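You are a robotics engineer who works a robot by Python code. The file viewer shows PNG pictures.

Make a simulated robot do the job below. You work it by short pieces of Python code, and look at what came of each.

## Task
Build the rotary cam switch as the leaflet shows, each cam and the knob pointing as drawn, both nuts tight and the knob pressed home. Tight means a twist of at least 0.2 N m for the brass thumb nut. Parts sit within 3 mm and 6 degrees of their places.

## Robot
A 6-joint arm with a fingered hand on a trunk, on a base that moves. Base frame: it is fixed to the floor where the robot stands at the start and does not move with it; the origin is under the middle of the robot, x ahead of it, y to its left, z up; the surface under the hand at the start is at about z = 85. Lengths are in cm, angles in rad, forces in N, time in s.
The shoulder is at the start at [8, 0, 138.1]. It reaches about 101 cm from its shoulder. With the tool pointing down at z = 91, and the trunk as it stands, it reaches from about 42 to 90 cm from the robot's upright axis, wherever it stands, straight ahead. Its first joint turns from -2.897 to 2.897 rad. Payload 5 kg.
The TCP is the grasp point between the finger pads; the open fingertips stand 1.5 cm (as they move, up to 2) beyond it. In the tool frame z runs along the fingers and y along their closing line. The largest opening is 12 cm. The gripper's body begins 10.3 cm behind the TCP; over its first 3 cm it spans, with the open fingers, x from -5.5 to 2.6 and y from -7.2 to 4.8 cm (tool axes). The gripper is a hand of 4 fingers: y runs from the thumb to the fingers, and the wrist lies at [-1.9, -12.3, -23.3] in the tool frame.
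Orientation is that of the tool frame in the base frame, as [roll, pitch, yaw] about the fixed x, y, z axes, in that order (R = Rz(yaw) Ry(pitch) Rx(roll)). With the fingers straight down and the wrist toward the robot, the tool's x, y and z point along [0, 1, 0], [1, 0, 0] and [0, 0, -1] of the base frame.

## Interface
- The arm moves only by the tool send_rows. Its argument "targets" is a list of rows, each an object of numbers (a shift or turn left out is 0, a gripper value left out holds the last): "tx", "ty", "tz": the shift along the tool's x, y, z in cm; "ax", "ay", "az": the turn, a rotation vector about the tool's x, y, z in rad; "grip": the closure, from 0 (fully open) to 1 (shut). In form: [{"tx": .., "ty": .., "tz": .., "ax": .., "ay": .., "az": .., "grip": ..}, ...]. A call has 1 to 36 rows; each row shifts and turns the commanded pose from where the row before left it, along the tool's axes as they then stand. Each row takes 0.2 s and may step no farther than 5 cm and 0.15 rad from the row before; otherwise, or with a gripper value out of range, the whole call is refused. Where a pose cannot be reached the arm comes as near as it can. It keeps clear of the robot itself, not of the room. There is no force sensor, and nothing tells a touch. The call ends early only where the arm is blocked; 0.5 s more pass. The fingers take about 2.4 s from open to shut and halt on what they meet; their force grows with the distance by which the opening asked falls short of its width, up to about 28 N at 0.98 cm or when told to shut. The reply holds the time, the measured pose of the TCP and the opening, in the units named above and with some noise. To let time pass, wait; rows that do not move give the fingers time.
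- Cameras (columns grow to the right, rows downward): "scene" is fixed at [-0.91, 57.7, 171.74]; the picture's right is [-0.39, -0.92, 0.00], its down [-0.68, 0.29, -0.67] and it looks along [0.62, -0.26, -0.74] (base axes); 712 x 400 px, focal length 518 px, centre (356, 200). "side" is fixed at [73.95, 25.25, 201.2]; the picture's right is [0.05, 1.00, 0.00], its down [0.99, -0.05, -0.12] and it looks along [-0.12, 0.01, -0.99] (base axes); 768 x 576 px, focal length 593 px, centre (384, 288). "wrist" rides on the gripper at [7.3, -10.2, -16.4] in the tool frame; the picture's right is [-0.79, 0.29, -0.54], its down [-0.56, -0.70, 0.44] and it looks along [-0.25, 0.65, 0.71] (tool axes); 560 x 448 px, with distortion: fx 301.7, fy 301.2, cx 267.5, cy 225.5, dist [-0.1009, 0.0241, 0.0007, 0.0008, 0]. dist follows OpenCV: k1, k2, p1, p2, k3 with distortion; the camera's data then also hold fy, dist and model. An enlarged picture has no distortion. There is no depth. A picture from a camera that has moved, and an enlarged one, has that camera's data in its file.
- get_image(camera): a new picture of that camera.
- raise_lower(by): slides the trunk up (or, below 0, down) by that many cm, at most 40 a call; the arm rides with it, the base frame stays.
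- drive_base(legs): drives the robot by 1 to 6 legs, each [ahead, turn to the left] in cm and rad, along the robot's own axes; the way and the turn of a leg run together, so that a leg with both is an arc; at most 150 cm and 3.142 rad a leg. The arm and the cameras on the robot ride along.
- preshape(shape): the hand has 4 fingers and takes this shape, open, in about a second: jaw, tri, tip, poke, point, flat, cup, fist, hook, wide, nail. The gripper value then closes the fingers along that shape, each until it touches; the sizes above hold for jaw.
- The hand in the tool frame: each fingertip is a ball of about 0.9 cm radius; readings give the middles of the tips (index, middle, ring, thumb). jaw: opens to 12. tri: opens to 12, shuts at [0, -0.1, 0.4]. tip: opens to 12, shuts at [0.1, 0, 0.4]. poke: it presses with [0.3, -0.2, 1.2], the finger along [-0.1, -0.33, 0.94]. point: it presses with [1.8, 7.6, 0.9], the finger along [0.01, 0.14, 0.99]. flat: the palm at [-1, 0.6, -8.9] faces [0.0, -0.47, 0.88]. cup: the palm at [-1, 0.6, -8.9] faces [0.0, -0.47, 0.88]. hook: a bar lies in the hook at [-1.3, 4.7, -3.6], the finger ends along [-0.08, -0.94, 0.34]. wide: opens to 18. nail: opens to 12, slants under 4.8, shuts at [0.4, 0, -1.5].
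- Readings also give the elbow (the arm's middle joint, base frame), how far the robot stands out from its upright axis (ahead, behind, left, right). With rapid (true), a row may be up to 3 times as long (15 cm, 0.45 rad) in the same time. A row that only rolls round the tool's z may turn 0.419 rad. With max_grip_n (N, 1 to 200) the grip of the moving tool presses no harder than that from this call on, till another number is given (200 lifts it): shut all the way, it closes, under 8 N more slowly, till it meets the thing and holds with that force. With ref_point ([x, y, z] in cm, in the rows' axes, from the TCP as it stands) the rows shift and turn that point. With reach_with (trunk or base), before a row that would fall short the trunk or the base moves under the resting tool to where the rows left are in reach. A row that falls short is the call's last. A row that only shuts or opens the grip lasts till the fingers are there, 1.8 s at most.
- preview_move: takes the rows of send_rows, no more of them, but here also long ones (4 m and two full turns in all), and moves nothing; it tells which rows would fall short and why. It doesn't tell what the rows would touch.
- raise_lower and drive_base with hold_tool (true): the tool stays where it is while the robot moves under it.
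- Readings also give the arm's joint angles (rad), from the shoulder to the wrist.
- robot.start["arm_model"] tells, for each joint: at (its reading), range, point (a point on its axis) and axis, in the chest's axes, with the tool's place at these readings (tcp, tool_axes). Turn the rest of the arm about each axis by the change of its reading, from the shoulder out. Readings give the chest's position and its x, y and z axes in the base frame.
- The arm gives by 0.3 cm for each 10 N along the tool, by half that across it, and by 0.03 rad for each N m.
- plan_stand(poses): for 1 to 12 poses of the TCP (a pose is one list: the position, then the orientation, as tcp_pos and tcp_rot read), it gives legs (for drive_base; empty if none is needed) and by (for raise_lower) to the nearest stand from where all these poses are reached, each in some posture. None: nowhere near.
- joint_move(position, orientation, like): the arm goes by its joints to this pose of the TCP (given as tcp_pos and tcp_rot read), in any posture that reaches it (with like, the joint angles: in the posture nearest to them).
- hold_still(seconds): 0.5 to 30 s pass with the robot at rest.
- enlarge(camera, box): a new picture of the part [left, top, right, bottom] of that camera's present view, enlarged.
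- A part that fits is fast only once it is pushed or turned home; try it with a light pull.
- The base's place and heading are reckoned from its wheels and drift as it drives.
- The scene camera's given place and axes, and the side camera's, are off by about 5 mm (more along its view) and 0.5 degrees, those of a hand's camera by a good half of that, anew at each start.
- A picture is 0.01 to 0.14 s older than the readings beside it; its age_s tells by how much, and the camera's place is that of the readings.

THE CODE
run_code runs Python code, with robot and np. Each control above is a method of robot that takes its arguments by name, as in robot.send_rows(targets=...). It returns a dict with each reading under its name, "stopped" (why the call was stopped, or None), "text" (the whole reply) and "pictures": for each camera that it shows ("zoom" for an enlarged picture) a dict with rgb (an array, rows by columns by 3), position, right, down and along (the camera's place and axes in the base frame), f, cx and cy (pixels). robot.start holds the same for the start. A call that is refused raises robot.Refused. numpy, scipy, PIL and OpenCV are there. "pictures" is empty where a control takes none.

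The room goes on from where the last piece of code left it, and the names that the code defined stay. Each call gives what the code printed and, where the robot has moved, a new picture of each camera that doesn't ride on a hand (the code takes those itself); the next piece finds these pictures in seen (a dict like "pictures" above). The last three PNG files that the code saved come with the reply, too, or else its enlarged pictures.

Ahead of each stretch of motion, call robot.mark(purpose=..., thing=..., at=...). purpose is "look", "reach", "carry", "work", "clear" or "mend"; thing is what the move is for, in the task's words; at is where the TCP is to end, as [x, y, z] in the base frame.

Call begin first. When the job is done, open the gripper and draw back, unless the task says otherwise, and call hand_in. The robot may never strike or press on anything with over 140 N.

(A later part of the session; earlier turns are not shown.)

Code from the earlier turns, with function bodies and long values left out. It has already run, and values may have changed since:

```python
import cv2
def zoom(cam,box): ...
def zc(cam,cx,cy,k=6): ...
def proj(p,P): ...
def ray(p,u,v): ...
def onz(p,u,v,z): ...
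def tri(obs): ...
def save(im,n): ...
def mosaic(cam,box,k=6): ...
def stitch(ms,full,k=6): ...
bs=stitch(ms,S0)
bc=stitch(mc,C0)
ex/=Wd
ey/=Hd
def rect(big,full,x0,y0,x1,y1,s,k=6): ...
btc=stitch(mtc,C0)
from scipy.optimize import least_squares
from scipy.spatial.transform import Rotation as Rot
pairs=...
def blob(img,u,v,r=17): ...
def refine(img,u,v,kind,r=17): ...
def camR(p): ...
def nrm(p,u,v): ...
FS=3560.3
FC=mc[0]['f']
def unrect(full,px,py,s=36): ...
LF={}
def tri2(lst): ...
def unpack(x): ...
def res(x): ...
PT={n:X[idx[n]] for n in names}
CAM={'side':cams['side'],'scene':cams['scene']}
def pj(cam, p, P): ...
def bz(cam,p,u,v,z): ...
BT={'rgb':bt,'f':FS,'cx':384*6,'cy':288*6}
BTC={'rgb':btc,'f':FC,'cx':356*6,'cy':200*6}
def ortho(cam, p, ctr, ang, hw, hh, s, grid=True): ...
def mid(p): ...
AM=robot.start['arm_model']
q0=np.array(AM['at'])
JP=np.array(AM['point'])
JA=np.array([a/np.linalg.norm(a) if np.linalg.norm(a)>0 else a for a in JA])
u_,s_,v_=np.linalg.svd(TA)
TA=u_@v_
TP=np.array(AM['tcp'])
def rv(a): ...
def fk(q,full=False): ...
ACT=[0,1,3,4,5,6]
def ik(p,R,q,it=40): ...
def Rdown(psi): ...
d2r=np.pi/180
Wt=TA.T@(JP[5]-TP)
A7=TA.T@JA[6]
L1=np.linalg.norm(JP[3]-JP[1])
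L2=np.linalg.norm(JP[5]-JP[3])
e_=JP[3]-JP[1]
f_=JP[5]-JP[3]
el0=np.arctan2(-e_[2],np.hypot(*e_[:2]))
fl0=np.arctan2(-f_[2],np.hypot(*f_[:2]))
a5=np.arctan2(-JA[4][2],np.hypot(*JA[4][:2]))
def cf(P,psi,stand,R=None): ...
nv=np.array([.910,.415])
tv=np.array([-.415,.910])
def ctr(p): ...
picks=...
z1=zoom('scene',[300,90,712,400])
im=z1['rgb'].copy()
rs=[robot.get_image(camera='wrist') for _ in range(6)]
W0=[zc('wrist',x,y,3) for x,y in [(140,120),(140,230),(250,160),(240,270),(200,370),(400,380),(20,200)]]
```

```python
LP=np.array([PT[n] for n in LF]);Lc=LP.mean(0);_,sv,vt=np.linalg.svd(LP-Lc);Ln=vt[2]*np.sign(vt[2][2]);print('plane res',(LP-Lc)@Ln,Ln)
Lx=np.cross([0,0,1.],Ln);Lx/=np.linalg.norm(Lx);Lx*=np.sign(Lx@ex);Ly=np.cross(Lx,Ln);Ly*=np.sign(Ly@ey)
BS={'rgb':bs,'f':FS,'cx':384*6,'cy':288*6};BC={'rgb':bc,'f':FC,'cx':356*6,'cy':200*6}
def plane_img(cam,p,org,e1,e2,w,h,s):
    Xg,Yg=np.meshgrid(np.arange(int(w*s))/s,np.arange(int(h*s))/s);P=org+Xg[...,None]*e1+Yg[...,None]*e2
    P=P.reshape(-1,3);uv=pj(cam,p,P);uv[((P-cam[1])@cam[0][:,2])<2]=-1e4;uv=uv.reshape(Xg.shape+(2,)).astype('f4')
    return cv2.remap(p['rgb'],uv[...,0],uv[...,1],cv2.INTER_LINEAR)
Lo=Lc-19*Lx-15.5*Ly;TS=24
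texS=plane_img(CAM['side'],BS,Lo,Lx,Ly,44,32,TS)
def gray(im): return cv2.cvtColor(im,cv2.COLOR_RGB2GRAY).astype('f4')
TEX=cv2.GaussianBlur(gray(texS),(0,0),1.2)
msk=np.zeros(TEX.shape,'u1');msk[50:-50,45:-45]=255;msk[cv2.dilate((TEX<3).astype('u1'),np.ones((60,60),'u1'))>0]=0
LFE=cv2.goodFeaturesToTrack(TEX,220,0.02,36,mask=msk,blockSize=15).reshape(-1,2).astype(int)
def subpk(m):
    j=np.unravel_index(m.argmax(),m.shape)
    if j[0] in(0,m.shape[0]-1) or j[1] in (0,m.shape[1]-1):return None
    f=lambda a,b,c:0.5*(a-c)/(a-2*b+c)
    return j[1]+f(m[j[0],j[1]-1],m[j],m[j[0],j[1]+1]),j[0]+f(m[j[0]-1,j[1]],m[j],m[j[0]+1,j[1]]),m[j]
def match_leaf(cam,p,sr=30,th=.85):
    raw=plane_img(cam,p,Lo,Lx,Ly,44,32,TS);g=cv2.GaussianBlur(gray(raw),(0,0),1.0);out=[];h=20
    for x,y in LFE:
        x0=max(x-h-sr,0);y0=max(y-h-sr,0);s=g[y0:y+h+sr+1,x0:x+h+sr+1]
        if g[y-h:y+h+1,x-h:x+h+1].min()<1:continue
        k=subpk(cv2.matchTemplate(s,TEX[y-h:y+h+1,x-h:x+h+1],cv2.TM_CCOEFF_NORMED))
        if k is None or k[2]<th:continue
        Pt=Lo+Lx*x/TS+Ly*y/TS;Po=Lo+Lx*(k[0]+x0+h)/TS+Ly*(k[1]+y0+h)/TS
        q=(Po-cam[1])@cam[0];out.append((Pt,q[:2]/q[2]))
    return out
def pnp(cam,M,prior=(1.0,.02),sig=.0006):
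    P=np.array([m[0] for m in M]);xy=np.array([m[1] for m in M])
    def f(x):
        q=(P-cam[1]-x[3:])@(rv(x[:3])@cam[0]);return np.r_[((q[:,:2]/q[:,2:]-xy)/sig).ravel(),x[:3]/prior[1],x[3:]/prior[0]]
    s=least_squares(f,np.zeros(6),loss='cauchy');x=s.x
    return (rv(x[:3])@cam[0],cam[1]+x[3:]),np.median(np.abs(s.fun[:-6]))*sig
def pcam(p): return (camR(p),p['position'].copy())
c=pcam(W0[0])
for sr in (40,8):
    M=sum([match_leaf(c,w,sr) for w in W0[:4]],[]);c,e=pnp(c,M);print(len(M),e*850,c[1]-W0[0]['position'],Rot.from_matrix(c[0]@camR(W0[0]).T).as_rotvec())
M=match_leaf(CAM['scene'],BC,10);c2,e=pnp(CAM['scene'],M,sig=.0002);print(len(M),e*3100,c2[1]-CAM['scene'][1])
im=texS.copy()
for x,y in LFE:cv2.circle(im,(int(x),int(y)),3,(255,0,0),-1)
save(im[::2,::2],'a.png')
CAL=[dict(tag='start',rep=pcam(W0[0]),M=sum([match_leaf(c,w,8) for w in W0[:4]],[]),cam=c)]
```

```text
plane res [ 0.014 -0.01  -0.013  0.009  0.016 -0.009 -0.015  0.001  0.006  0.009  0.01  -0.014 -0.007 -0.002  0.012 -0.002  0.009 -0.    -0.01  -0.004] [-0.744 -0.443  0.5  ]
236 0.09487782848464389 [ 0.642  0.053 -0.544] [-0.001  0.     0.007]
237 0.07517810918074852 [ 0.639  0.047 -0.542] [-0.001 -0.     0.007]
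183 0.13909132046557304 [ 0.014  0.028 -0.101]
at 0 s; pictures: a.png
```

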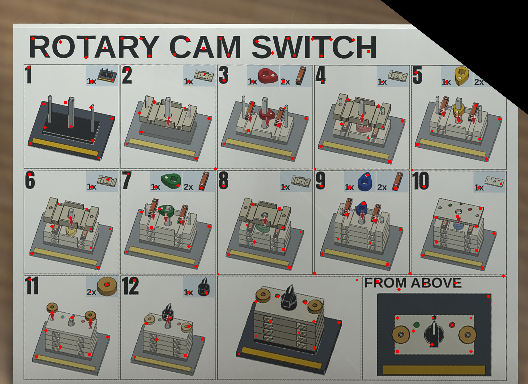

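```python
def show(r):
    print('t',r['t'],'tcp',r['tcp_pos'],r['tcp_rot'],'gap',r['finger_gap'],'stop',r['stopped'],'chest',r['chest position'],'q',r['joint angles'])
robot.mark(purpose='reach',thing='first deck',at=[53.5,65.5,117])
r=robot.drive_base(legs=[[1.0,0.70],[12.1,0.05]]);print(r['text'])
r=robot.preshape(shape='tri');print(r['text']);last=r
w=robot.get_image(camera='wrist')['pictures']['wrist'];save(w['rgb'],'a.png')
print({k:v for k,v in w.items() if k!='rgb'})
```

```text
t: 3.9
tcp_pos: [53.46, 65.5, 117.2]
tcp_rot: [-3.141, 0.0, 2.318]
finger_gap: 11.94
shape: jaw
fingertips: [[0.8, 6.8, 0.4], [-1.35, 6.82, 0.5], [-3.63, 6.89, 0.02], [-0.01, -6.87, 0.23]]
joint angles: [-0.209, 0.796, 0.0, 1.855, -0.14, -2.009, 0.108]
elbow: [34.38, 39.52, 112.3]
trunk travel left (down, up): [-66.0, 18.0]
robot x, y, heading: [9.74, 8.45, 0.746]
stands out: [79.8, 29.6, 33.8, 33.8]
chest position: [10.32, 8.36, 138.16]
chest axes: [[0.7345, 0.6786, -0.0013], [-0.6786, 0.7345, 0.0], [0.0009, 0.0009, 1.0]]
t: 4.8
tcp_pos: [53.27, 65.39, 117.18]
tcp_rot: [3.14, 0.0, 2.316]
finger_gap: 11.85
shape: tri
fingertips: [[1.1, 6.82, 0.41], [-1.13, 6.92, 0.56], [-3.35, -0.9, -6.04], [0.01, -7.0, 0.15]]
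joint angles: [-0.209, 0.796, 0.0, 1.855, -0.14, -2.011, 0.108]
elbow: [34.38, 39.52, 112.3]
trunk travel left (down, up): [-66.0, 18.0]
robot x, y, heading: [9.73, 8.44, 0.746]
stands out: [79.6, 29.6, 33.8, 33.8]
chest position: [10.06, 8.37, 138.17]
chest axes: [[0.7347, 0.6784, -0.0001], [-0.6784, 0.7347, 0.0], [0.0001, 0.0001, 1.0]]
{'position': array([ 40.74,  63.89, 133.67]), 'right': array([ 0.747, -0.385,  0.541]), 'down': array([-0.134, -0.885, -0.445]), 'along': array([ 0.651,  0.26 , -0.713]), 'f': 301.7, 'cx': 267.5, 'cy': 225.5, 'fy': 301.2, 'dist': array([-0.101,  0.024,  0.001,  0.001,  0.   ]), 'model': 'radial', 'age_s': 0.032}
at 5 s; pictures: scene, side, a.png
```

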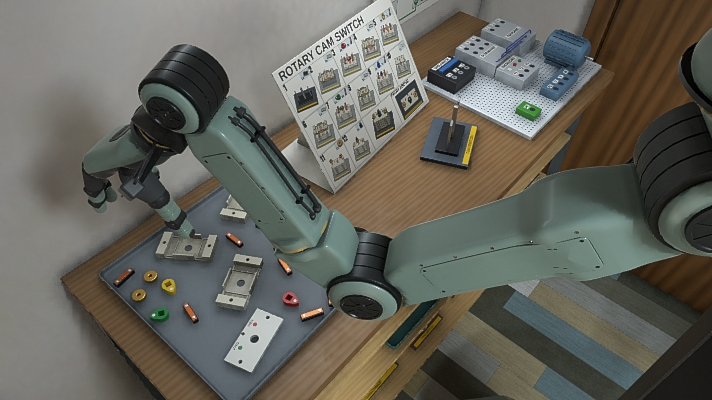

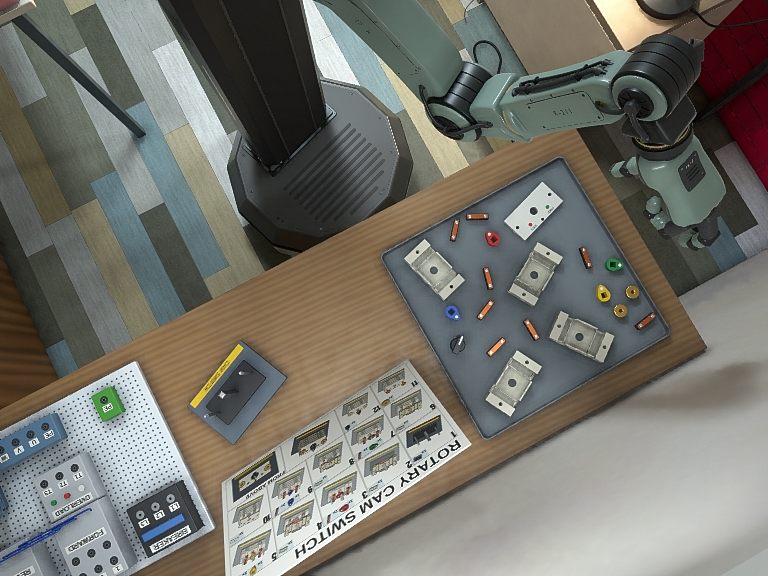

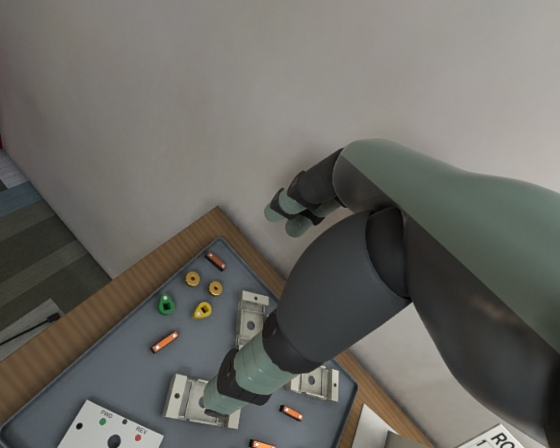

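```python
zs1=zc('side',237,393);zc1=zc('scene',450,134)
save(cv2.resize(zs1['rgb'][:,60:700],None,fx=2,fy=2,interpolation=cv2.INTER_CUBIC),'a.png')
save(cv2.resize(zc1['rgb'][:,150:550],None,fx=3,fy=3,interpolation=cv2.INTER_CUBIC),'b.png')
h1=zc('side',668,195,4);h2=zc('scene',140,175,3)
save(np.hstack([h1['rgb'][:,100:700],cv2.resize(h2['rgb'][:,130:600],(677,576))]),'c.png')
```

```text
at 5 s; pictures: a.png, b.png, c.png
```

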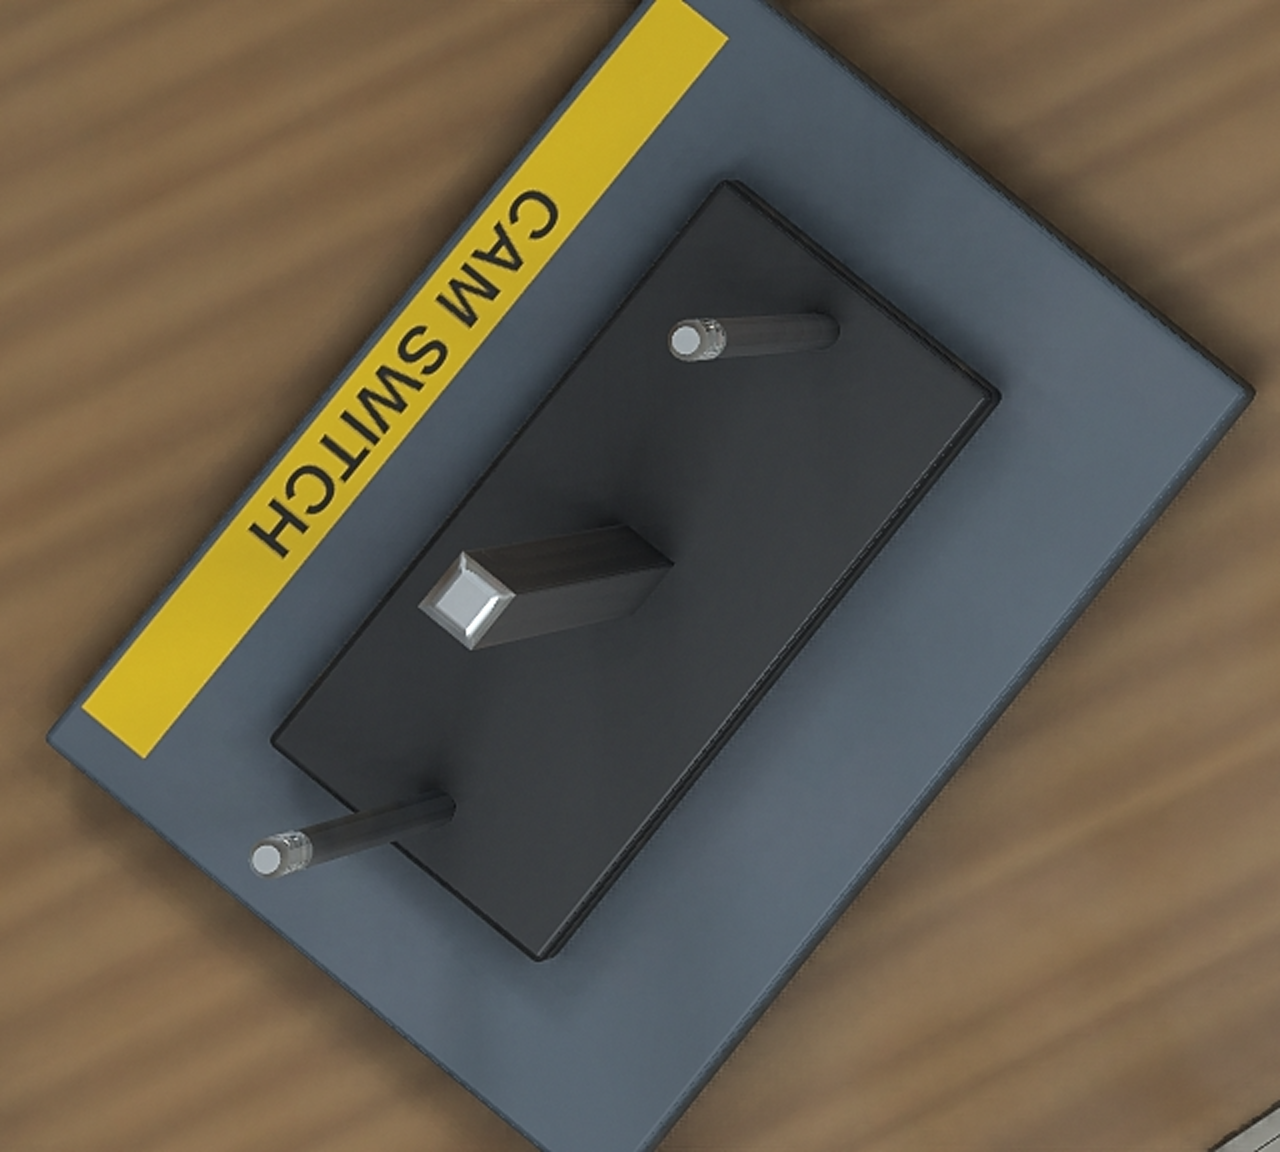

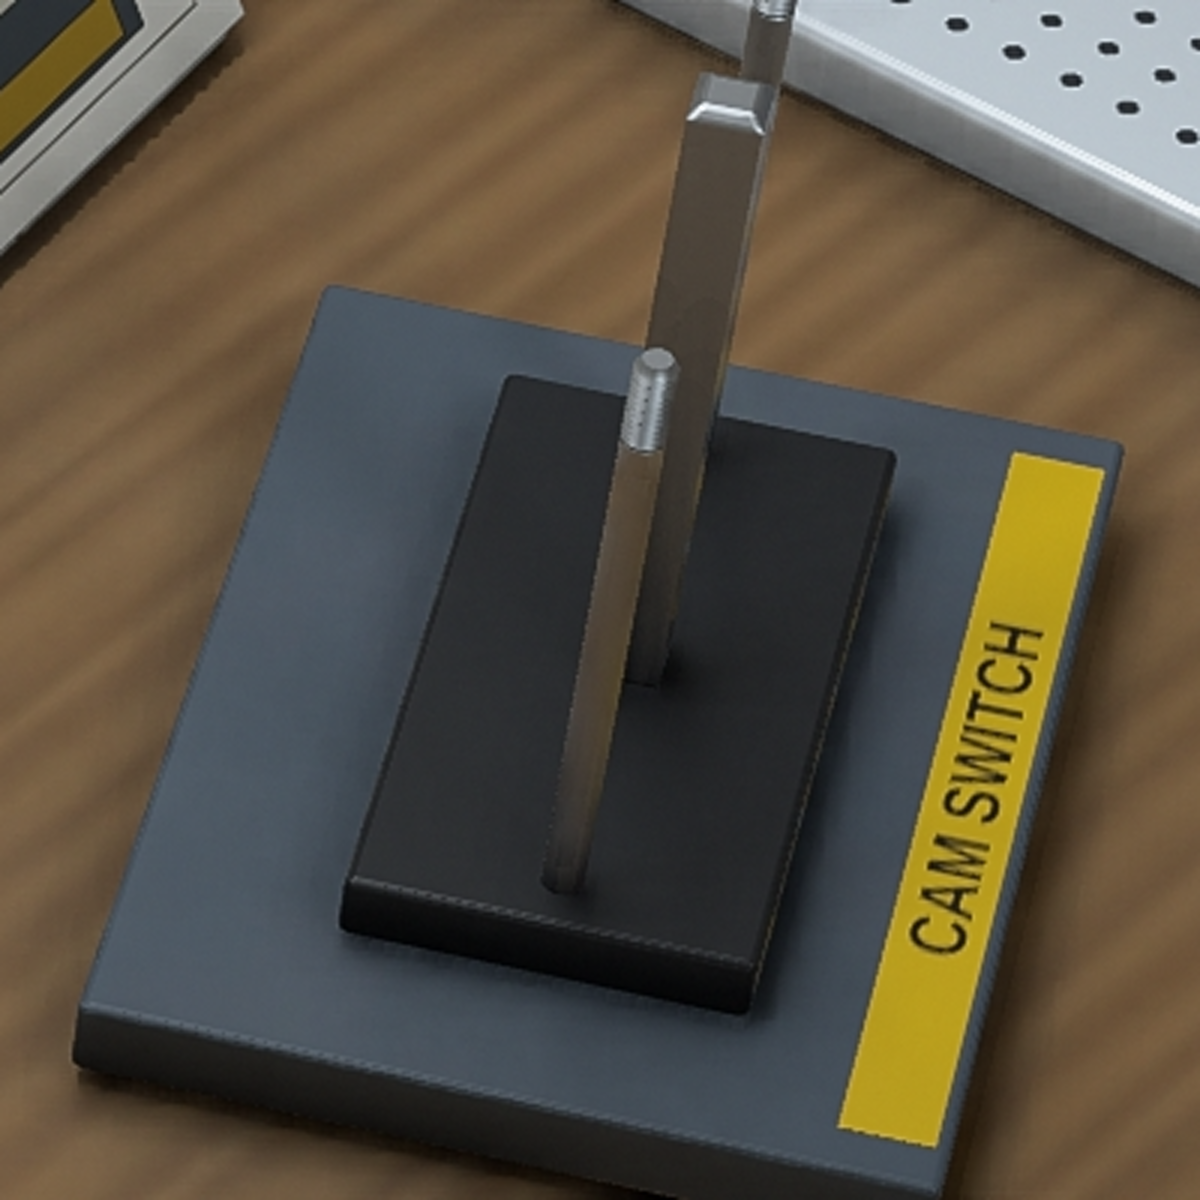

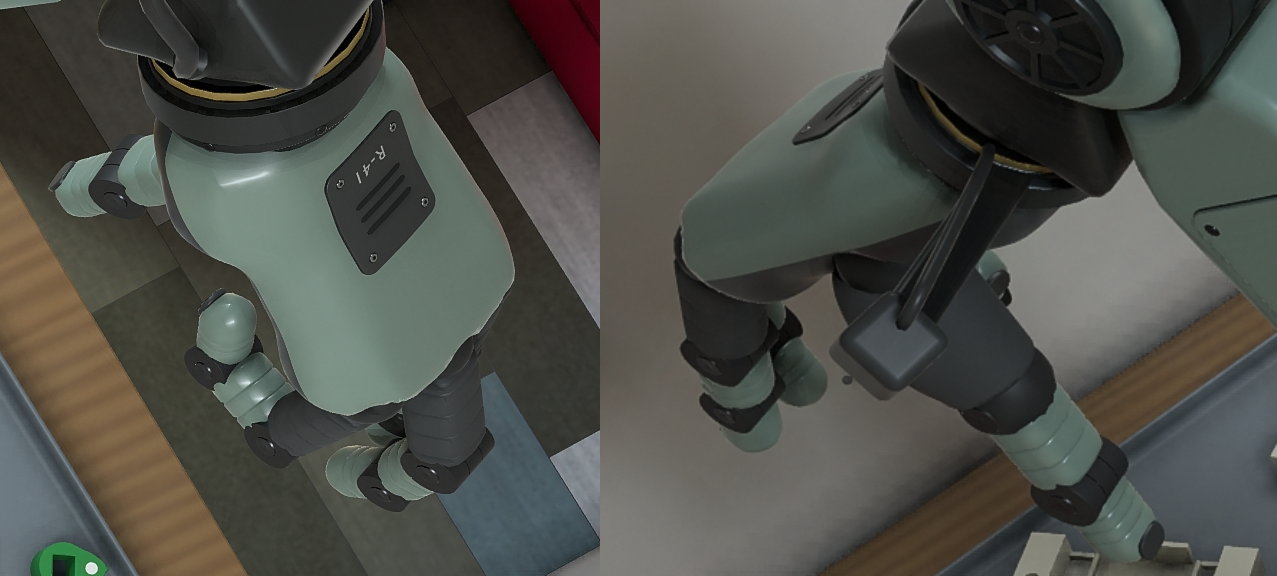

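```python
def trv(lst):
    # lst of (cam,p,u,v)
    L=[(c,nrm(p,u,v)) for c,p,u,v in lst];X=tri2(L)
    return X,np.array([np.linalg.norm(pj(c,p,X)[0]-[u,v]) for c,p,u,v in lst])
sA=lambda u,v:(CAM['side'],zs1,(u+.5)/2-.5+60,(v+.5)/2-.5);sB=lambda u,v:(CAM['scene'],zc1,(u+.5)/3-.5+150,(v+.5)/3-.5)
for n,a,b in [('rodL',(685,340),(657,358)),('shaft',(466,602),(733,90)),('yRF',(82,707),(1105,470)),('yRB',(145,758),(1014,452)),('yLB',(728,38),(838,1128)),('kLB',(993,393),(347,880)),('kLF',(727,180),(755,966)),('kRF',(271,741),(896,452)),('kRB',(541,961),(509,375)),('bLB',(1245,391),(80,1005))]:
    PT[n],e=trv([sA(*a),sB(*b)]);print(n,PT[n],e)
PT['rodR']=bz(*sA(265,859),PT['rodL'][2]);print(PT['rodR'],np.linalg.norm(PT['rodR']-PT['rodL']),(PT['rodR']+PT['rodL'])/2)
dd=PT['rodR']-PT['rodL'];BA=np.arctan2(dd[1],dd[0]);print(BA/d2r)
Bc=(PT['rodR']+PT['rodL'])/2
print('bottom of base', trv([sA(1255,393),sB(73,1063)]))
im=np.hstack([ortho(CAM['side'],zs1,[*Bc[:2],96.0],BA,6,1.5,100)]);im2=ortho(CAM['side'],zs1,[*Bc[:2],96.4],BA,6,1.5,100)
im3=ortho(CAM['side'],zs1,[*Bc[:2],87.0],BA,6,3,100)
save(np.vstack([im,im2,im3]),'a.png')
W1=[zc('wrist',x,y,4) for x,y in [(200,300),(110,400),(270,410),(300,380)]]
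save(np.vstack([np.hstack([w['rgb'] for w in W1[:2]]),np.hstack([w['rgb'] for w in W1[2:4]])]),'b.png')
```

```text
rodL [74.82   0.493 96.057] [0.329 0.253]
shaft [78.383 -2.563 96.807] [0.682 0.509]
yRF [ 80.165 -11.551  86.072] [0.385 0.288]
yRB [ 81.005 -10.564  86.074] [0.504 0.377]
yLB [70.112 -1.142 86.051] [0.064 0.052]
kLB [75.923  3.174 87.111] [0.218 0.172]
kLF [72.371 -0.994 87.075] [1.247 0.998]
kRF [80.78  -8.305 86.99 ] [0.717 0.538]
kRB [84.366 -4.122 86.995] [0.752 0.556]
bLB [76.104  6.988 86.065] [0.18  0.143]
[81.936 -5.691 96.057] 9.427422326114657 [78.378 -2.599 96.057]
-40.98820592025966
bottom of base (array([76.158,  6.955, 84.931]), array([0.154, 0.123]))
at 5 s; pictures: a.png, b.png
```

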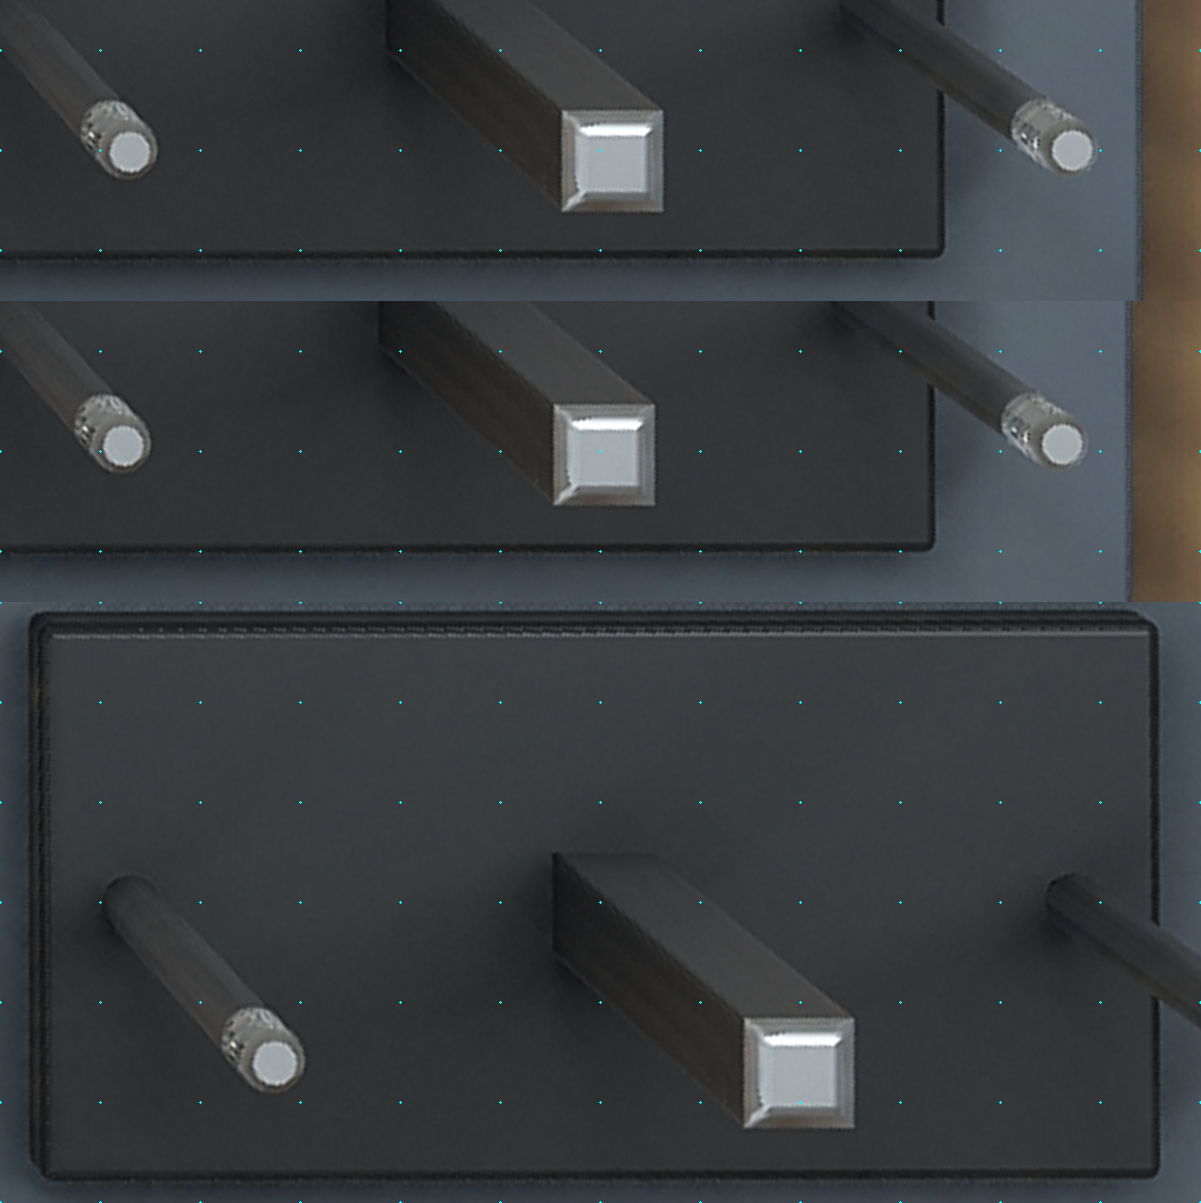

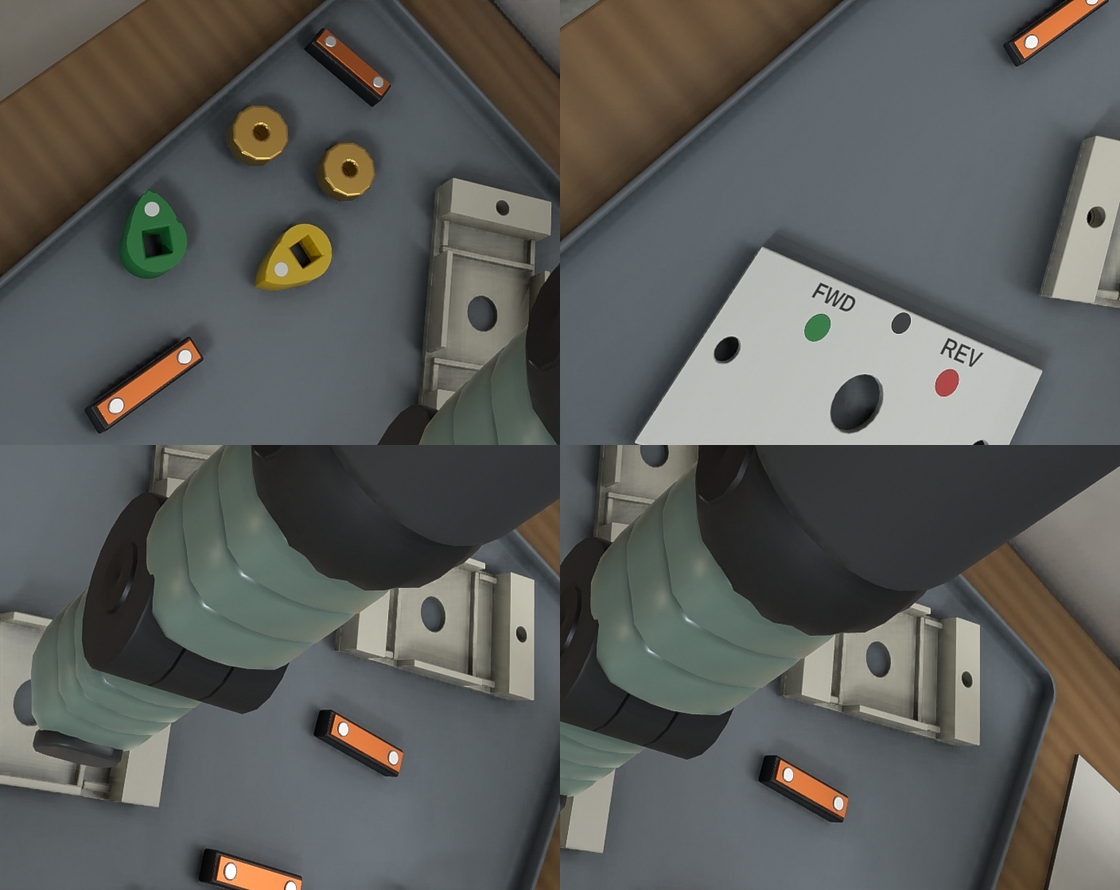

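```python
EX=np.array([1.,0,0]);EY=np.array([0,1.,0]);EZ=np.array([0,0,1.])
LM={k:PT[k].copy() for k in pairs if k!='Pc'}
def dotc(cam,p,P,kind,sr=0.9,s=50):
    # centre of a round mark lying level at P, found in picture p
    hw=sr+.6;raw=plane_img(cam,p,P-hw*EX-hw*EY,EX,EY,2*hw,2*hw,s).astype('f4')
    rad={'w':.28,'h':.38,'c':.38}[kind];n=int((rad+.12)*s);yy,xx=np.mgrid[-n:n+1,-n:n+1];T=np.clip(rad*s-np.hypot(xx,yy)+.5,0,1).astype('f4')
    g=raw.min(2) if kind=='w' else -raw.min(2)
    k=subpk(cv2.matchTemplate(g,T,cv2.TM_CCOEFF_NORMED))
    if k is None or k[2]<.8:return None
    i,j=int(k[0]),int(k[1])
    if raw[j:j+2*n+1,i:i+2*n+1].sum(2).min()<1:return None
    return P+EX*((k[0]+n)/s-hw)+EY*((k[1]+n)/s-hw)
def match_dots(cam,p,sr=.9):
    out=[]
    for k,P in LM.items():
        uv=pj(cam,p,P)[0];H,W=p['rgb'].shape[:2]
        if not(0<uv[0]<W and 0<uv[1]<H) or (P-cam[1])@cam[0][:,2]<0:continue
        Q=dotc(cam,p,P,'w' if k[0] not in 'PD' else 'h',sr)
        if Q is not None:q=(Q-cam[1])@cam[0];out.append((P,q[:2]/q[2],k))
    return out
c=pcam(W1[0]);c=(c[0],c[1]+[.3,.3,-.5])
for sr in(1.2,.3):
    M=sum([match_dots(c,w,sr) for w in W1],[]);c,e=pnp(c,M);print([m[2] for m in M],e*1100,c[1]-W1[0]['position'],Rot.from_matrix(c[0]@camR(W1[0]).T).as_rotvec())
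def rpy(a):return Rot.from_euler('xyz',a).as_matrix()
def tool(r):return rpy(r['tcp_rot']),np.array(r['tcp_pos'])
for rr_,w in((robot.start,W0[0]),(last,W1[0])):
    R,p=tool(rr_);print(R.T@(w['position']-p),(R.T@camR(w)).T.ravel())
CAL.append(dict(tag='tray',rep=pcam(W1[0]),M=M,cam=c))
print(last['tcp_pos'],last['tcp_rot'])
```

```text
['B7a', 'B7b', 'B8a', 'B8b', 'green', 'yellow', 'D3b', 'B7a', 'Pg', 'Pr', 'Pa', 'D2a', 'B4a', 'B5a', 'B5b', 'D4b', 'B5a', 'B5b', 'D4b'] 0.14964932630699562 [-0.06   0.268 -0.418] [-0.    -0.002  0.014]
['B7a', 'B7b', 'B8a', 'B8b', 'green', 'yellow', 'D3b', 'B7a', 'Pg', 'Pr', 'Pa', 'D2a', 'B4a', 'B5a', 'B5b', 'D4b', 'B5a', 'B5b', 'D4b'] 0.14067538424069326 [-0.067  0.262 -0.422] [-0.    -0.002  0.014]
[  7.459 -10.163 -16.561] [-0.79   0.289 -0.54  -0.56  -0.699  0.444 -0.25   0.653  0.715]
[  7.394 -10.2   -16.506] [-0.79   0.289 -0.541 -0.56  -0.699  0.444 -0.25   0.654  0.714]
[53.27, 65.39, 117.18] [3.14, 0.0, 2.316]
at 5 s; pictures: none, as the robot has not moved
```

```python
R,p=tool(last);HE_R=R.T@camR(W1[0]);HE_p=np.array([7.36,-10.2,-16.48])
HE0=(HE_R.copy(),HE_p.copy())
def cam2tool(c): R=c[0]@HE_R.T;return R,c[1]-R@HE_p
def tool2cam(R,p): return R@HE_R,p+R@HE_p
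def draw_pts(im,cam,p,P,col=(255,0,0),k=1,r=1):
    for u,v in pj(cam,p,P):
        if abs(u)<1e4 and abs(v)<1e4: cv2.circle(im,(int(round(((u+.5)*k-.5)*16)),int(round(((v+.5)*k-.5)*16))),int(r*16),col,-1,cv2.LINE_AA,4)
def ballpts(cam,P,rad=.9,n=40):
    d=P-cam[1];d/=np.linalg.norm(d);a=np.cross(d,EZ);a/=np.linalg.norm(a);b=np.cross(d,a);t=np.linspace(0,2*np.pi,n)[:,None]
    return P+rad*(a*np.cos(t)+b*np.sin(t))
RAW={'side':dict(f=593.38,cx=384,cy=288),'scene':dict(f=517.55,cx=356,cy=200)}
WK=np.array([[301.7,0,267.5],[0,301.2,225.5],[0,0,1]]);WD=np.array([-0.1009,0.0241,0.0007,0.0008,0])
def look(name,P,k=6,cam=None):
    if name=='wrist':
        q=(P-cam[1])@cam[0];uv=cv2.projectPoints(q[None],np.zeros(3),np.zeros(3),WK,WD)[0].ravel()
    else: cam=CAM[name];uv=pj(cam,RAW[name],P)[0]
    return cam,zc(name,uv[0],uv[1],k)
Rt,pt=cam2tool(c);tips=[pt+Rt@np.array(t) for t in last['fingertips']]
ims=[]
for nm,P,k in [('side',(tips[0]+tips[3])/2,5),('scene',(tips[0]+tips[3])/2,5),('wrist',tips[0],5),('wrist',tips[3],5)]:
    cm,z=look(nm,P,k,c);im=z['rgb'].copy()
    for t in tips:draw_pts(im,cm,z,ballpts(cm,t))
    ims.append(im)
save(np.hstack([ims[0],cv2.copyMakeBorder(ims[1],0,176,0,0,0)]),'a.png');save(np.hstack(ims[2:]),'b.png')
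```

```text
at 5 s; pictures: a.png, b.png
```

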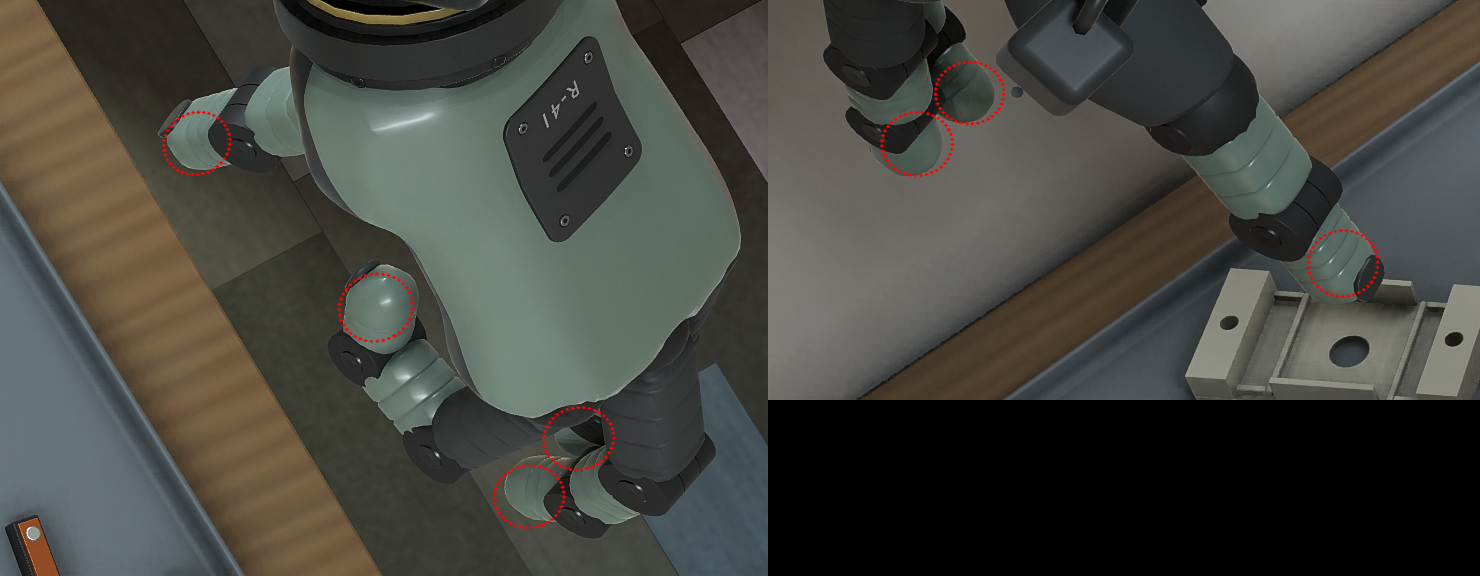

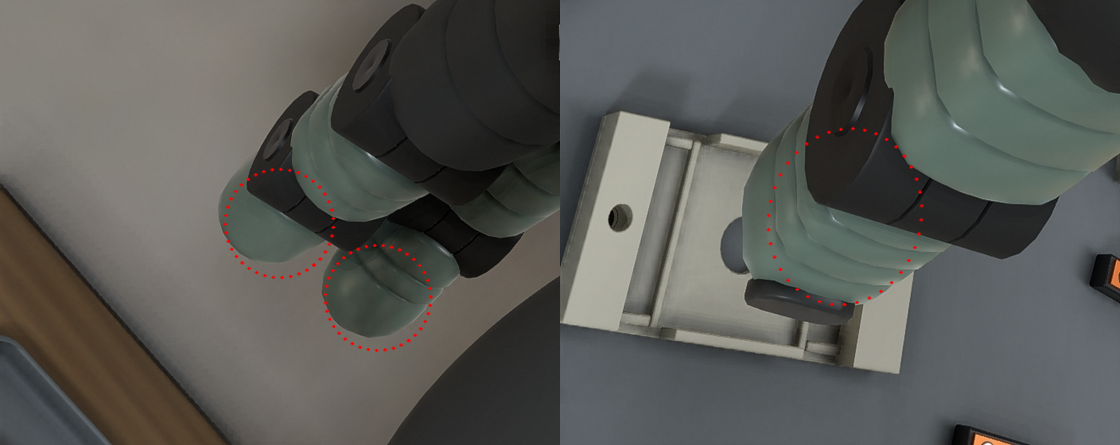

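```python
def vimg(cam,p,P,ang,hw,z0,z1,s=100):
    e1=np.array([np.cos(ang),np.sin(ang),0]);org=np.array([P[0],P[1],z1])-hw*e1
    im=plane_img(cam,p,org,e1,-EZ,2*hw,z1-z0,s).copy()
    for z in np.arange(np.ceil(z0*2)/2,z1,.5):
        y=int(round((z1-z)*s))
        for x in range(0,im.shape[1],25):cv2.circle(im,(x,y),1,(255,0,0) if z%1==0 else (0,255,255),-1)
        if z%1==0:cv2.putText(im,'%g'%z,(2,y-2),0,.45,(255,255,0),1)
    return im
def uvec(a):return np.array([np.cos(a),np.sin(a),0])
c3,a3=mid('D3');c2_,a2=mid('D2')
i1=vimg(CAM['scene'],BTC,c3+2.8*uvec(a3+np.pi/2),a3+np.pi,6,84.7,87.6)
c,a=mid('B1');i2=vimg(CAM['scene'],BTC,c+.5*uvec(a+np.pi/2),a+np.pi,3,84.7,87.6)
c,a=mid('P');i3=vimg(CAM['scene'],BTC,c-5.6*uvec(a),a-np.pi/2,3,84.7,87.6)
save(np.vstack([i1,np.hstack([i2,i3])]),'a.png')
T1=lambda u,v:(CAM['side'],BT,u+378*6,v+900);T2=lambda u,v:(CAM['scene'],BTC,u+570,v+948)
for n,a,b in [('nut1',(1458,964),(329,705)),('nut2',(1528,852),(262,819)),('kn_w0',(487,1167),(1204,275)),('kn_w1',(508,1119),(1198,311)),('kn_tail1',(447,1212),(1226,240)),('kn_tail2',(480,1226),(1196,240)),('D3c',(1209,1120),(560,539))]:
    PT[n],e=trv([T1(*a),T2(*b)]);print(n,PT[n],e)
kn=cv2.resize(btc[948+220:948+380,570+1130:570+1290],None,fx=4,fy=4,interpolation=cv2.INTER_CUBIC)
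dk=cv2.resize(btc[948+460:948+620,570+580:570+740],None,fx=4,fy=4,interpolation=cv2.INTER_CUBIC)
save(np.hstack([np.clip(kn*1.0,0,255).astype('u1'),dk]),'b.png')
```

```text
nut1 [66.407 71.893 86.546] [0.502 0.491]
nut2 [62.891 74.512 86.508] [0.084 0.085]
kn_w0 [71.445 39.994 88.329] [0.657 0.573]
kn_w1 [69.966 40.744 88.273] [1.151 1.015]
kn_tail1 [72.796 38.678 88.253] [0.007 0.006]
kn_tail2 [73.277 39.681 88.197] [0.433 0.372]
D3c [70.988 63.737 85.594] [0.089 0.083]
at 5 s; pictures: a.png, b.png
```

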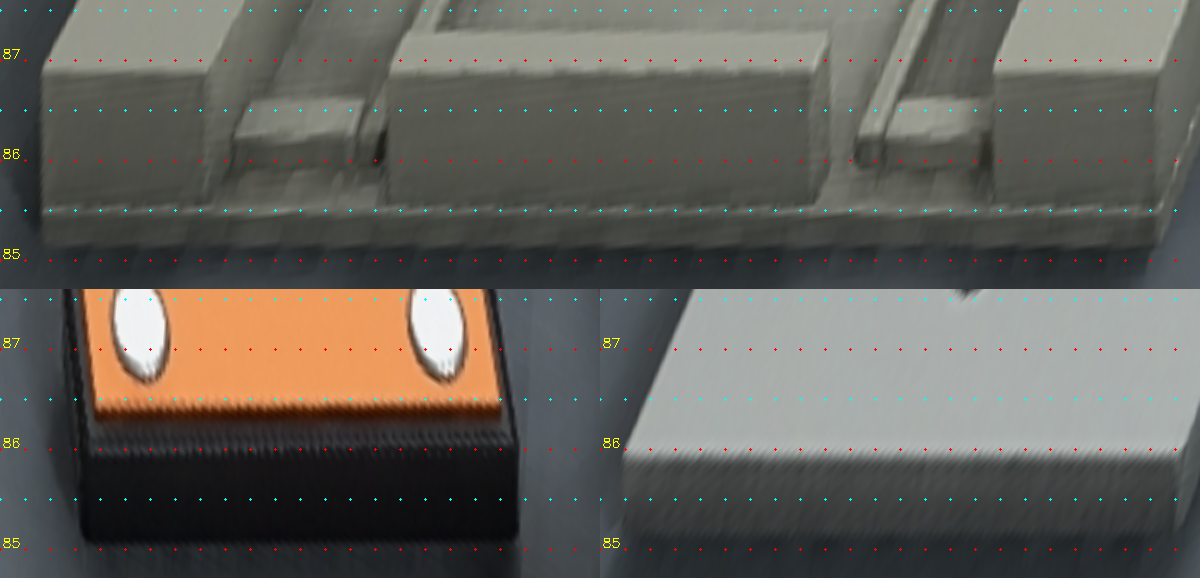

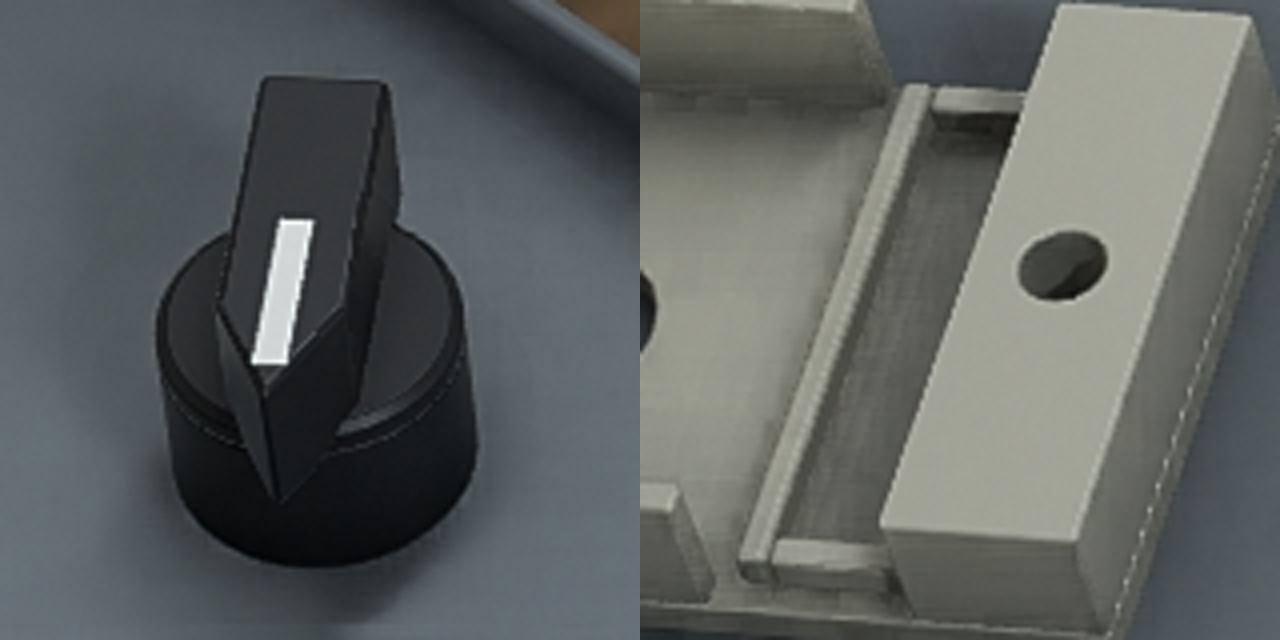

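```python
ZT=85.09;ZB=87.07
# frame link: P_map = MO_R @ P_odo + MO_p
Ro,po=tool(last);Rm,pm=cam2tool(c if isinstance(c,tuple) else CAL[-1]['cam'])
yaw_=Rot.from_matrix(Rm@Ro.T).as_rotvec()[2];MO_R=rv(EZ*yaw_);MO_p=pm-MO_R@po;print(yaw_,MO_p)
def m2o(R,p):return MO_R.T@R,MO_R.T@(np.array(p)-MO_p)
def o2m(R,p):return MO_R@R,MO_R@np.array(p)+MO_p
CMD=[Rdown(2.317-np.pi/2),np.array([53.3,65.4,117.19])];GR=[0.0]
def prof(n,ramp):
    t=(np.arange(n*20)+.5)/20;ramp=min(ramp,n/2);v=np.minimum(1,np.minimum(t,n-t)/ramp);s=np.cumsum(v);return np.r_[0,s[19::20]/s[-1]]
def plan(segs):
    # segs: dicts R,p (map), optional g, v (cm/row), ov (rows of overlap with the one before), n
    R0,p0=CMD;Rp,pp=R0,p0;t_end=0;L=[];gp=GR[0]
    for s in segs:
        R,p=m2o(s['R'],s['p']) if s.get('R') is not None else (Rp,m2o(np.eye(3),s['p'])[1] if s.get('p') is not None else pp)
        w=Rot.from_matrix(R@Rp.T).as_rotvec();dp=p-pp;ramp=s.get('ramp',2.5)
        if 'turn' in s:w=EZ*s['turn'];R=rv(w)@Rp
        n=s.get('n') or int(np.ceil(max(np.linalg.norm(dp)/s.get('v',4.0),np.linalg.norm(w)/s.get('w',.125))+ramp))
        t0=max(t_end-s.get('ov',0),0);g=s.get('g',gp);L.append((t0,n,prof(n,ramp),dp,w,g-gp));t_end=max(t_end,t0+n);Rp,pp,gp=R,p,g
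    poses=[]
    for t in range(1,t_end+1):
        R=R0.copy();p=p0.copy();g=GR[0]
        for t0,n,s,dp,w,dg in L:
            f=s[min(max(t-t0,0),n)];p=p+f*dp;R=rv(f*w)@R;g+=f*dg
        poses.append((R,p,float(np.clip(g,0,1))))
    return poses
def torows(poses):
    R,p=CMD;rows=[]
    for R2,p2,g in poses:
        t=R.T@(p2-p);a=Rot.from_matrix(R.T@R2).as_rotvec()
        rows.append(dict(tx=float(t[0]),ty=float(t[1]),tz=float(t[2]),ax=float(a[0]),ay=float(a[1]),az=float(a[2]),grip=round(g,4)));R,p=R2,p2
    return rows
def stand():
    c=last['chest position'];a=last['chest axes'][0];return (c[0],c[1],np.arctan2(a[1],a[0]),c[2])
def check(poses,st=None):
    st=st or stand();o=[cf(p,0,st,R) for R,p,g in poses]
    return min(k['ok'] for k in o),min(k['E'][2] if 'E' in k else 999 for k in o)
LOG=[]
def run(poses,**kw):
    global last
    for i in range(0,len(poses),36):
        ch=poses[i:i+36];r=robot.send_rows(targets=torows(ch),**kw);last=r
        CMD[0],CMD[1]=ch[-1][0],ch[-1][1];GR[0]=ch[-1][2]
        R,p=tool(r);e=p-CMD[1];ea=Rot.from_matrix(R@CMD[0].T).as_rotvec()
        LOG.append((CMD[0],CMD[1],r['tcp_pos'],r['tcp_rot'],r['joint angles'],r['chest position']))
        if r['stopped'] or np.linalg.norm(e)>1.0:
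            print('!!',r['text']);raise RuntimeError('stopped')
    print('t',r['t'],'rows',len(poses),'tcpM',o2m(R,p)[1],'meas-cmd',e,ea,'gap',r['finger_gap'],'trunk',r['chest position'][2])
    return r
def go(segs,dry=False,**kw):
    P=plan(segs);rows=torows(P);ck=check(P)
    ms=max(np.linalg.norm([r['tx'],r['ty'],r['tz']]) for r in rows);ma=max(np.linalg.norm([r['ax'],r['ay'],r['az']]) for r in rows)
    if dry or ck[0]<-.012 or ms>5:
        print('rows',len(P),'margin,elbow',ck,'max step',ms,ma)
        if not dry:raise RuntimeError('plan bad')
        return P
    return run(P,**kw)
def mark(purpose,thing,p):robot.mark(purpose=purpose,thing=thing,at=[round(float(x),1) for x in m2o(np.eye(3),p)[1]])
cD,aD=mid('D2');psi=aD+np.pi/2;Rg=Rdown(psi);pg=np.array([cD[0],cD[1],ZT+1.25+.42])+Rg[:,0]*0.6
mark('reach','first deck',pg)
r=go([dict(R=Rg,p=pg+EZ*4.0,g=.33)]);print(r['fingertips'],r['text'][-300:])
```

```text
0.013955160792940466 [ 0.845 -0.278 -0.365]
t 7.3 rows 10 tcpM [58.001 56.326 90.865] meas-cmd [0.012 0.017 0.105] [ 0.001 -0.001 -0.003] gap 8.0 trunk 138.17
[[1.12, 4.83, 0.55], [-1.04, 4.91, 0.5], [-3.3, -0.85, -6.48], [-0.01, -4.93, 0.42]] s allow a turn about the tool's z of: [1.745, -1.745]
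trunk travel left (down, up): [-66.0, 18.0]
robot x, y, heading: [9.73, 8.44, 0.746]
stands out: [76.2, 29.6, 33.8, 33.8]
chest position: [10.06, 8.37, 138.17]
chest axes: [[0.7347, 0.6784, -0.0001], [-0.6784, 0.7347, 0.0], [0.0001, 0.0001, 1.0]]
at 7 s; pictures: scene, side
```

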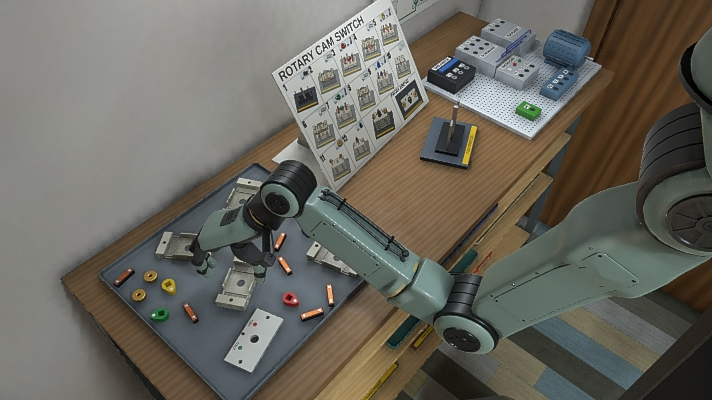

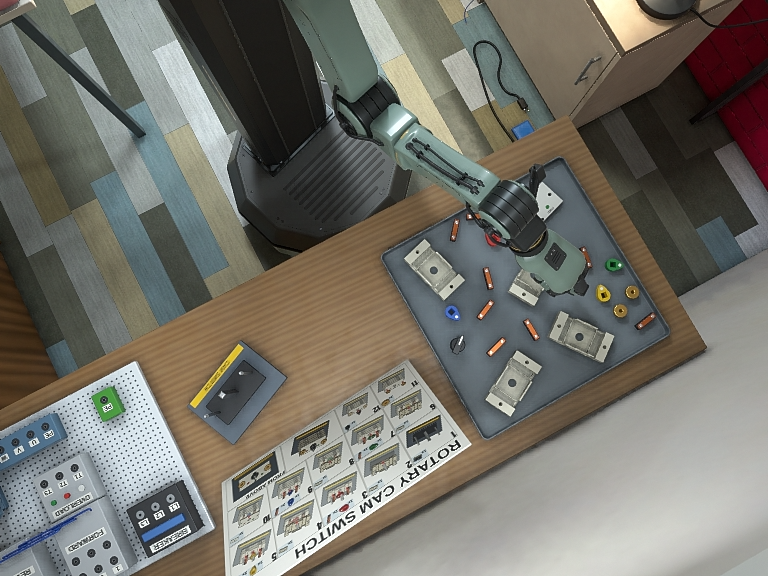

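```python
print(last['text'])
def wcam_pred(): return tool2cam(*o2m(*CMD))
def wset(k=3,pts=None):
    pts=pts or [(93,75),(93,224),(93,373),(280,75),(280,224),(280,373),(467,373)]
    return [zc('wrist',x,y,k) for x,y in pts]
def locate(tag,Ws=None,leaf=False,dots=True,add=True,c=None):
    Ws=Ws or wset();c=c or wcam_pred()
    for sr,sl in((.7,20),(.25,6)):
        M=[]
        for w in Ws:
            if dots:M+=match_dots(c,w,sr)
            if leaf:M+=match_leaf(c,w,sl)
        c,e=pnp(c,M)
    Rt,pt=cam2tool(c);Rc,pc=o2m(*CMD)
    print(tag,len(M),'err px',round(e*850,2),'tool(vision)-cmd',pt-pc,Rot.from_matrix(Rt@Rc.T).as_rotvec())
    if add:CAL.append(dict(tag=tag,rep=pcam(Ws[0]),M=M,cam=c,cmd=(CMD[0].copy(),CMD[1].copy()),meas=tool(last),q=last['joint angles'],tips=last['fingertips']))
    return c
Ws=wset();c=locate('D2pre',Ws)
R,p=tool(last);print(R.T@(Ws[0]['position']-p))
def tipview(c,P,ks=(6,3),extra=None):
    Rt,pt=cam2tool(c);tips=[pt+Rt@np.array(t) for t in last['fingertips']];ims=[]
    for nm,k in zip(['scene','wrist'],ks):
        cm,z=look(nm,P,k,c);im=z['rgb'].copy()
        for t in tips:draw_pts(im,cm,z,ballpts(cm,t,n=24))
        if extra is not None:draw_pts(im,cm,z,extra,(0,255,255))
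        ims.append(cv2.copyMakeBorder(im,0,448-im.shape[0],0,0,0))
    return np.hstack(ims)
save(tipview(c,pg+EZ*3,(6,2)),'a.png');save(robot.get_image(camera='wrist')['pictures']['wrist']['rgb'],'b.png')
```

```text
t: 7.3
tcp_pos: [57.94, 55.8, 91.23]
tcp_rot: [3.14, 0.0, 2.523]
finger_gap: 8.0
shape: tri
fingertips: [[1.12, 4.83, 0.55], [-1.04, 4.91, 0.5], [-3.3, -0.85, -6.48], [-0.01, -4.93, 0.42]]
joint angles: [0.042, 0.319, 0.0, 1.778, 0.148, -1.468, -0.213]
elbow: [28.4, 24.59, 100.46]
joints allow a turn about the tool's z of: [1.745, -1.745]
trunk travel left (down, up): [-66.0, 18.0]
robot x, y, heading: [9.73, 8.44, 0.746]
stands out: [76.2, 29.6, 33.8, 33.8]
chest position: [10.06, 8.37, 138.17]
chest axes: [[0.7347, 0.6784, -0.0001], [-0.6784, 0.7347, 0.0], [0.0001, 0.0001, 1.0]]
D2pre 16 err px 0.15 tool(vision)-cmd [ 0.057  0.13  -0.162] [-0.002 -0.    -0.006]
[  7.371 -10.106 -16.326]
at 7 s; pictures: a.png, b.png
```

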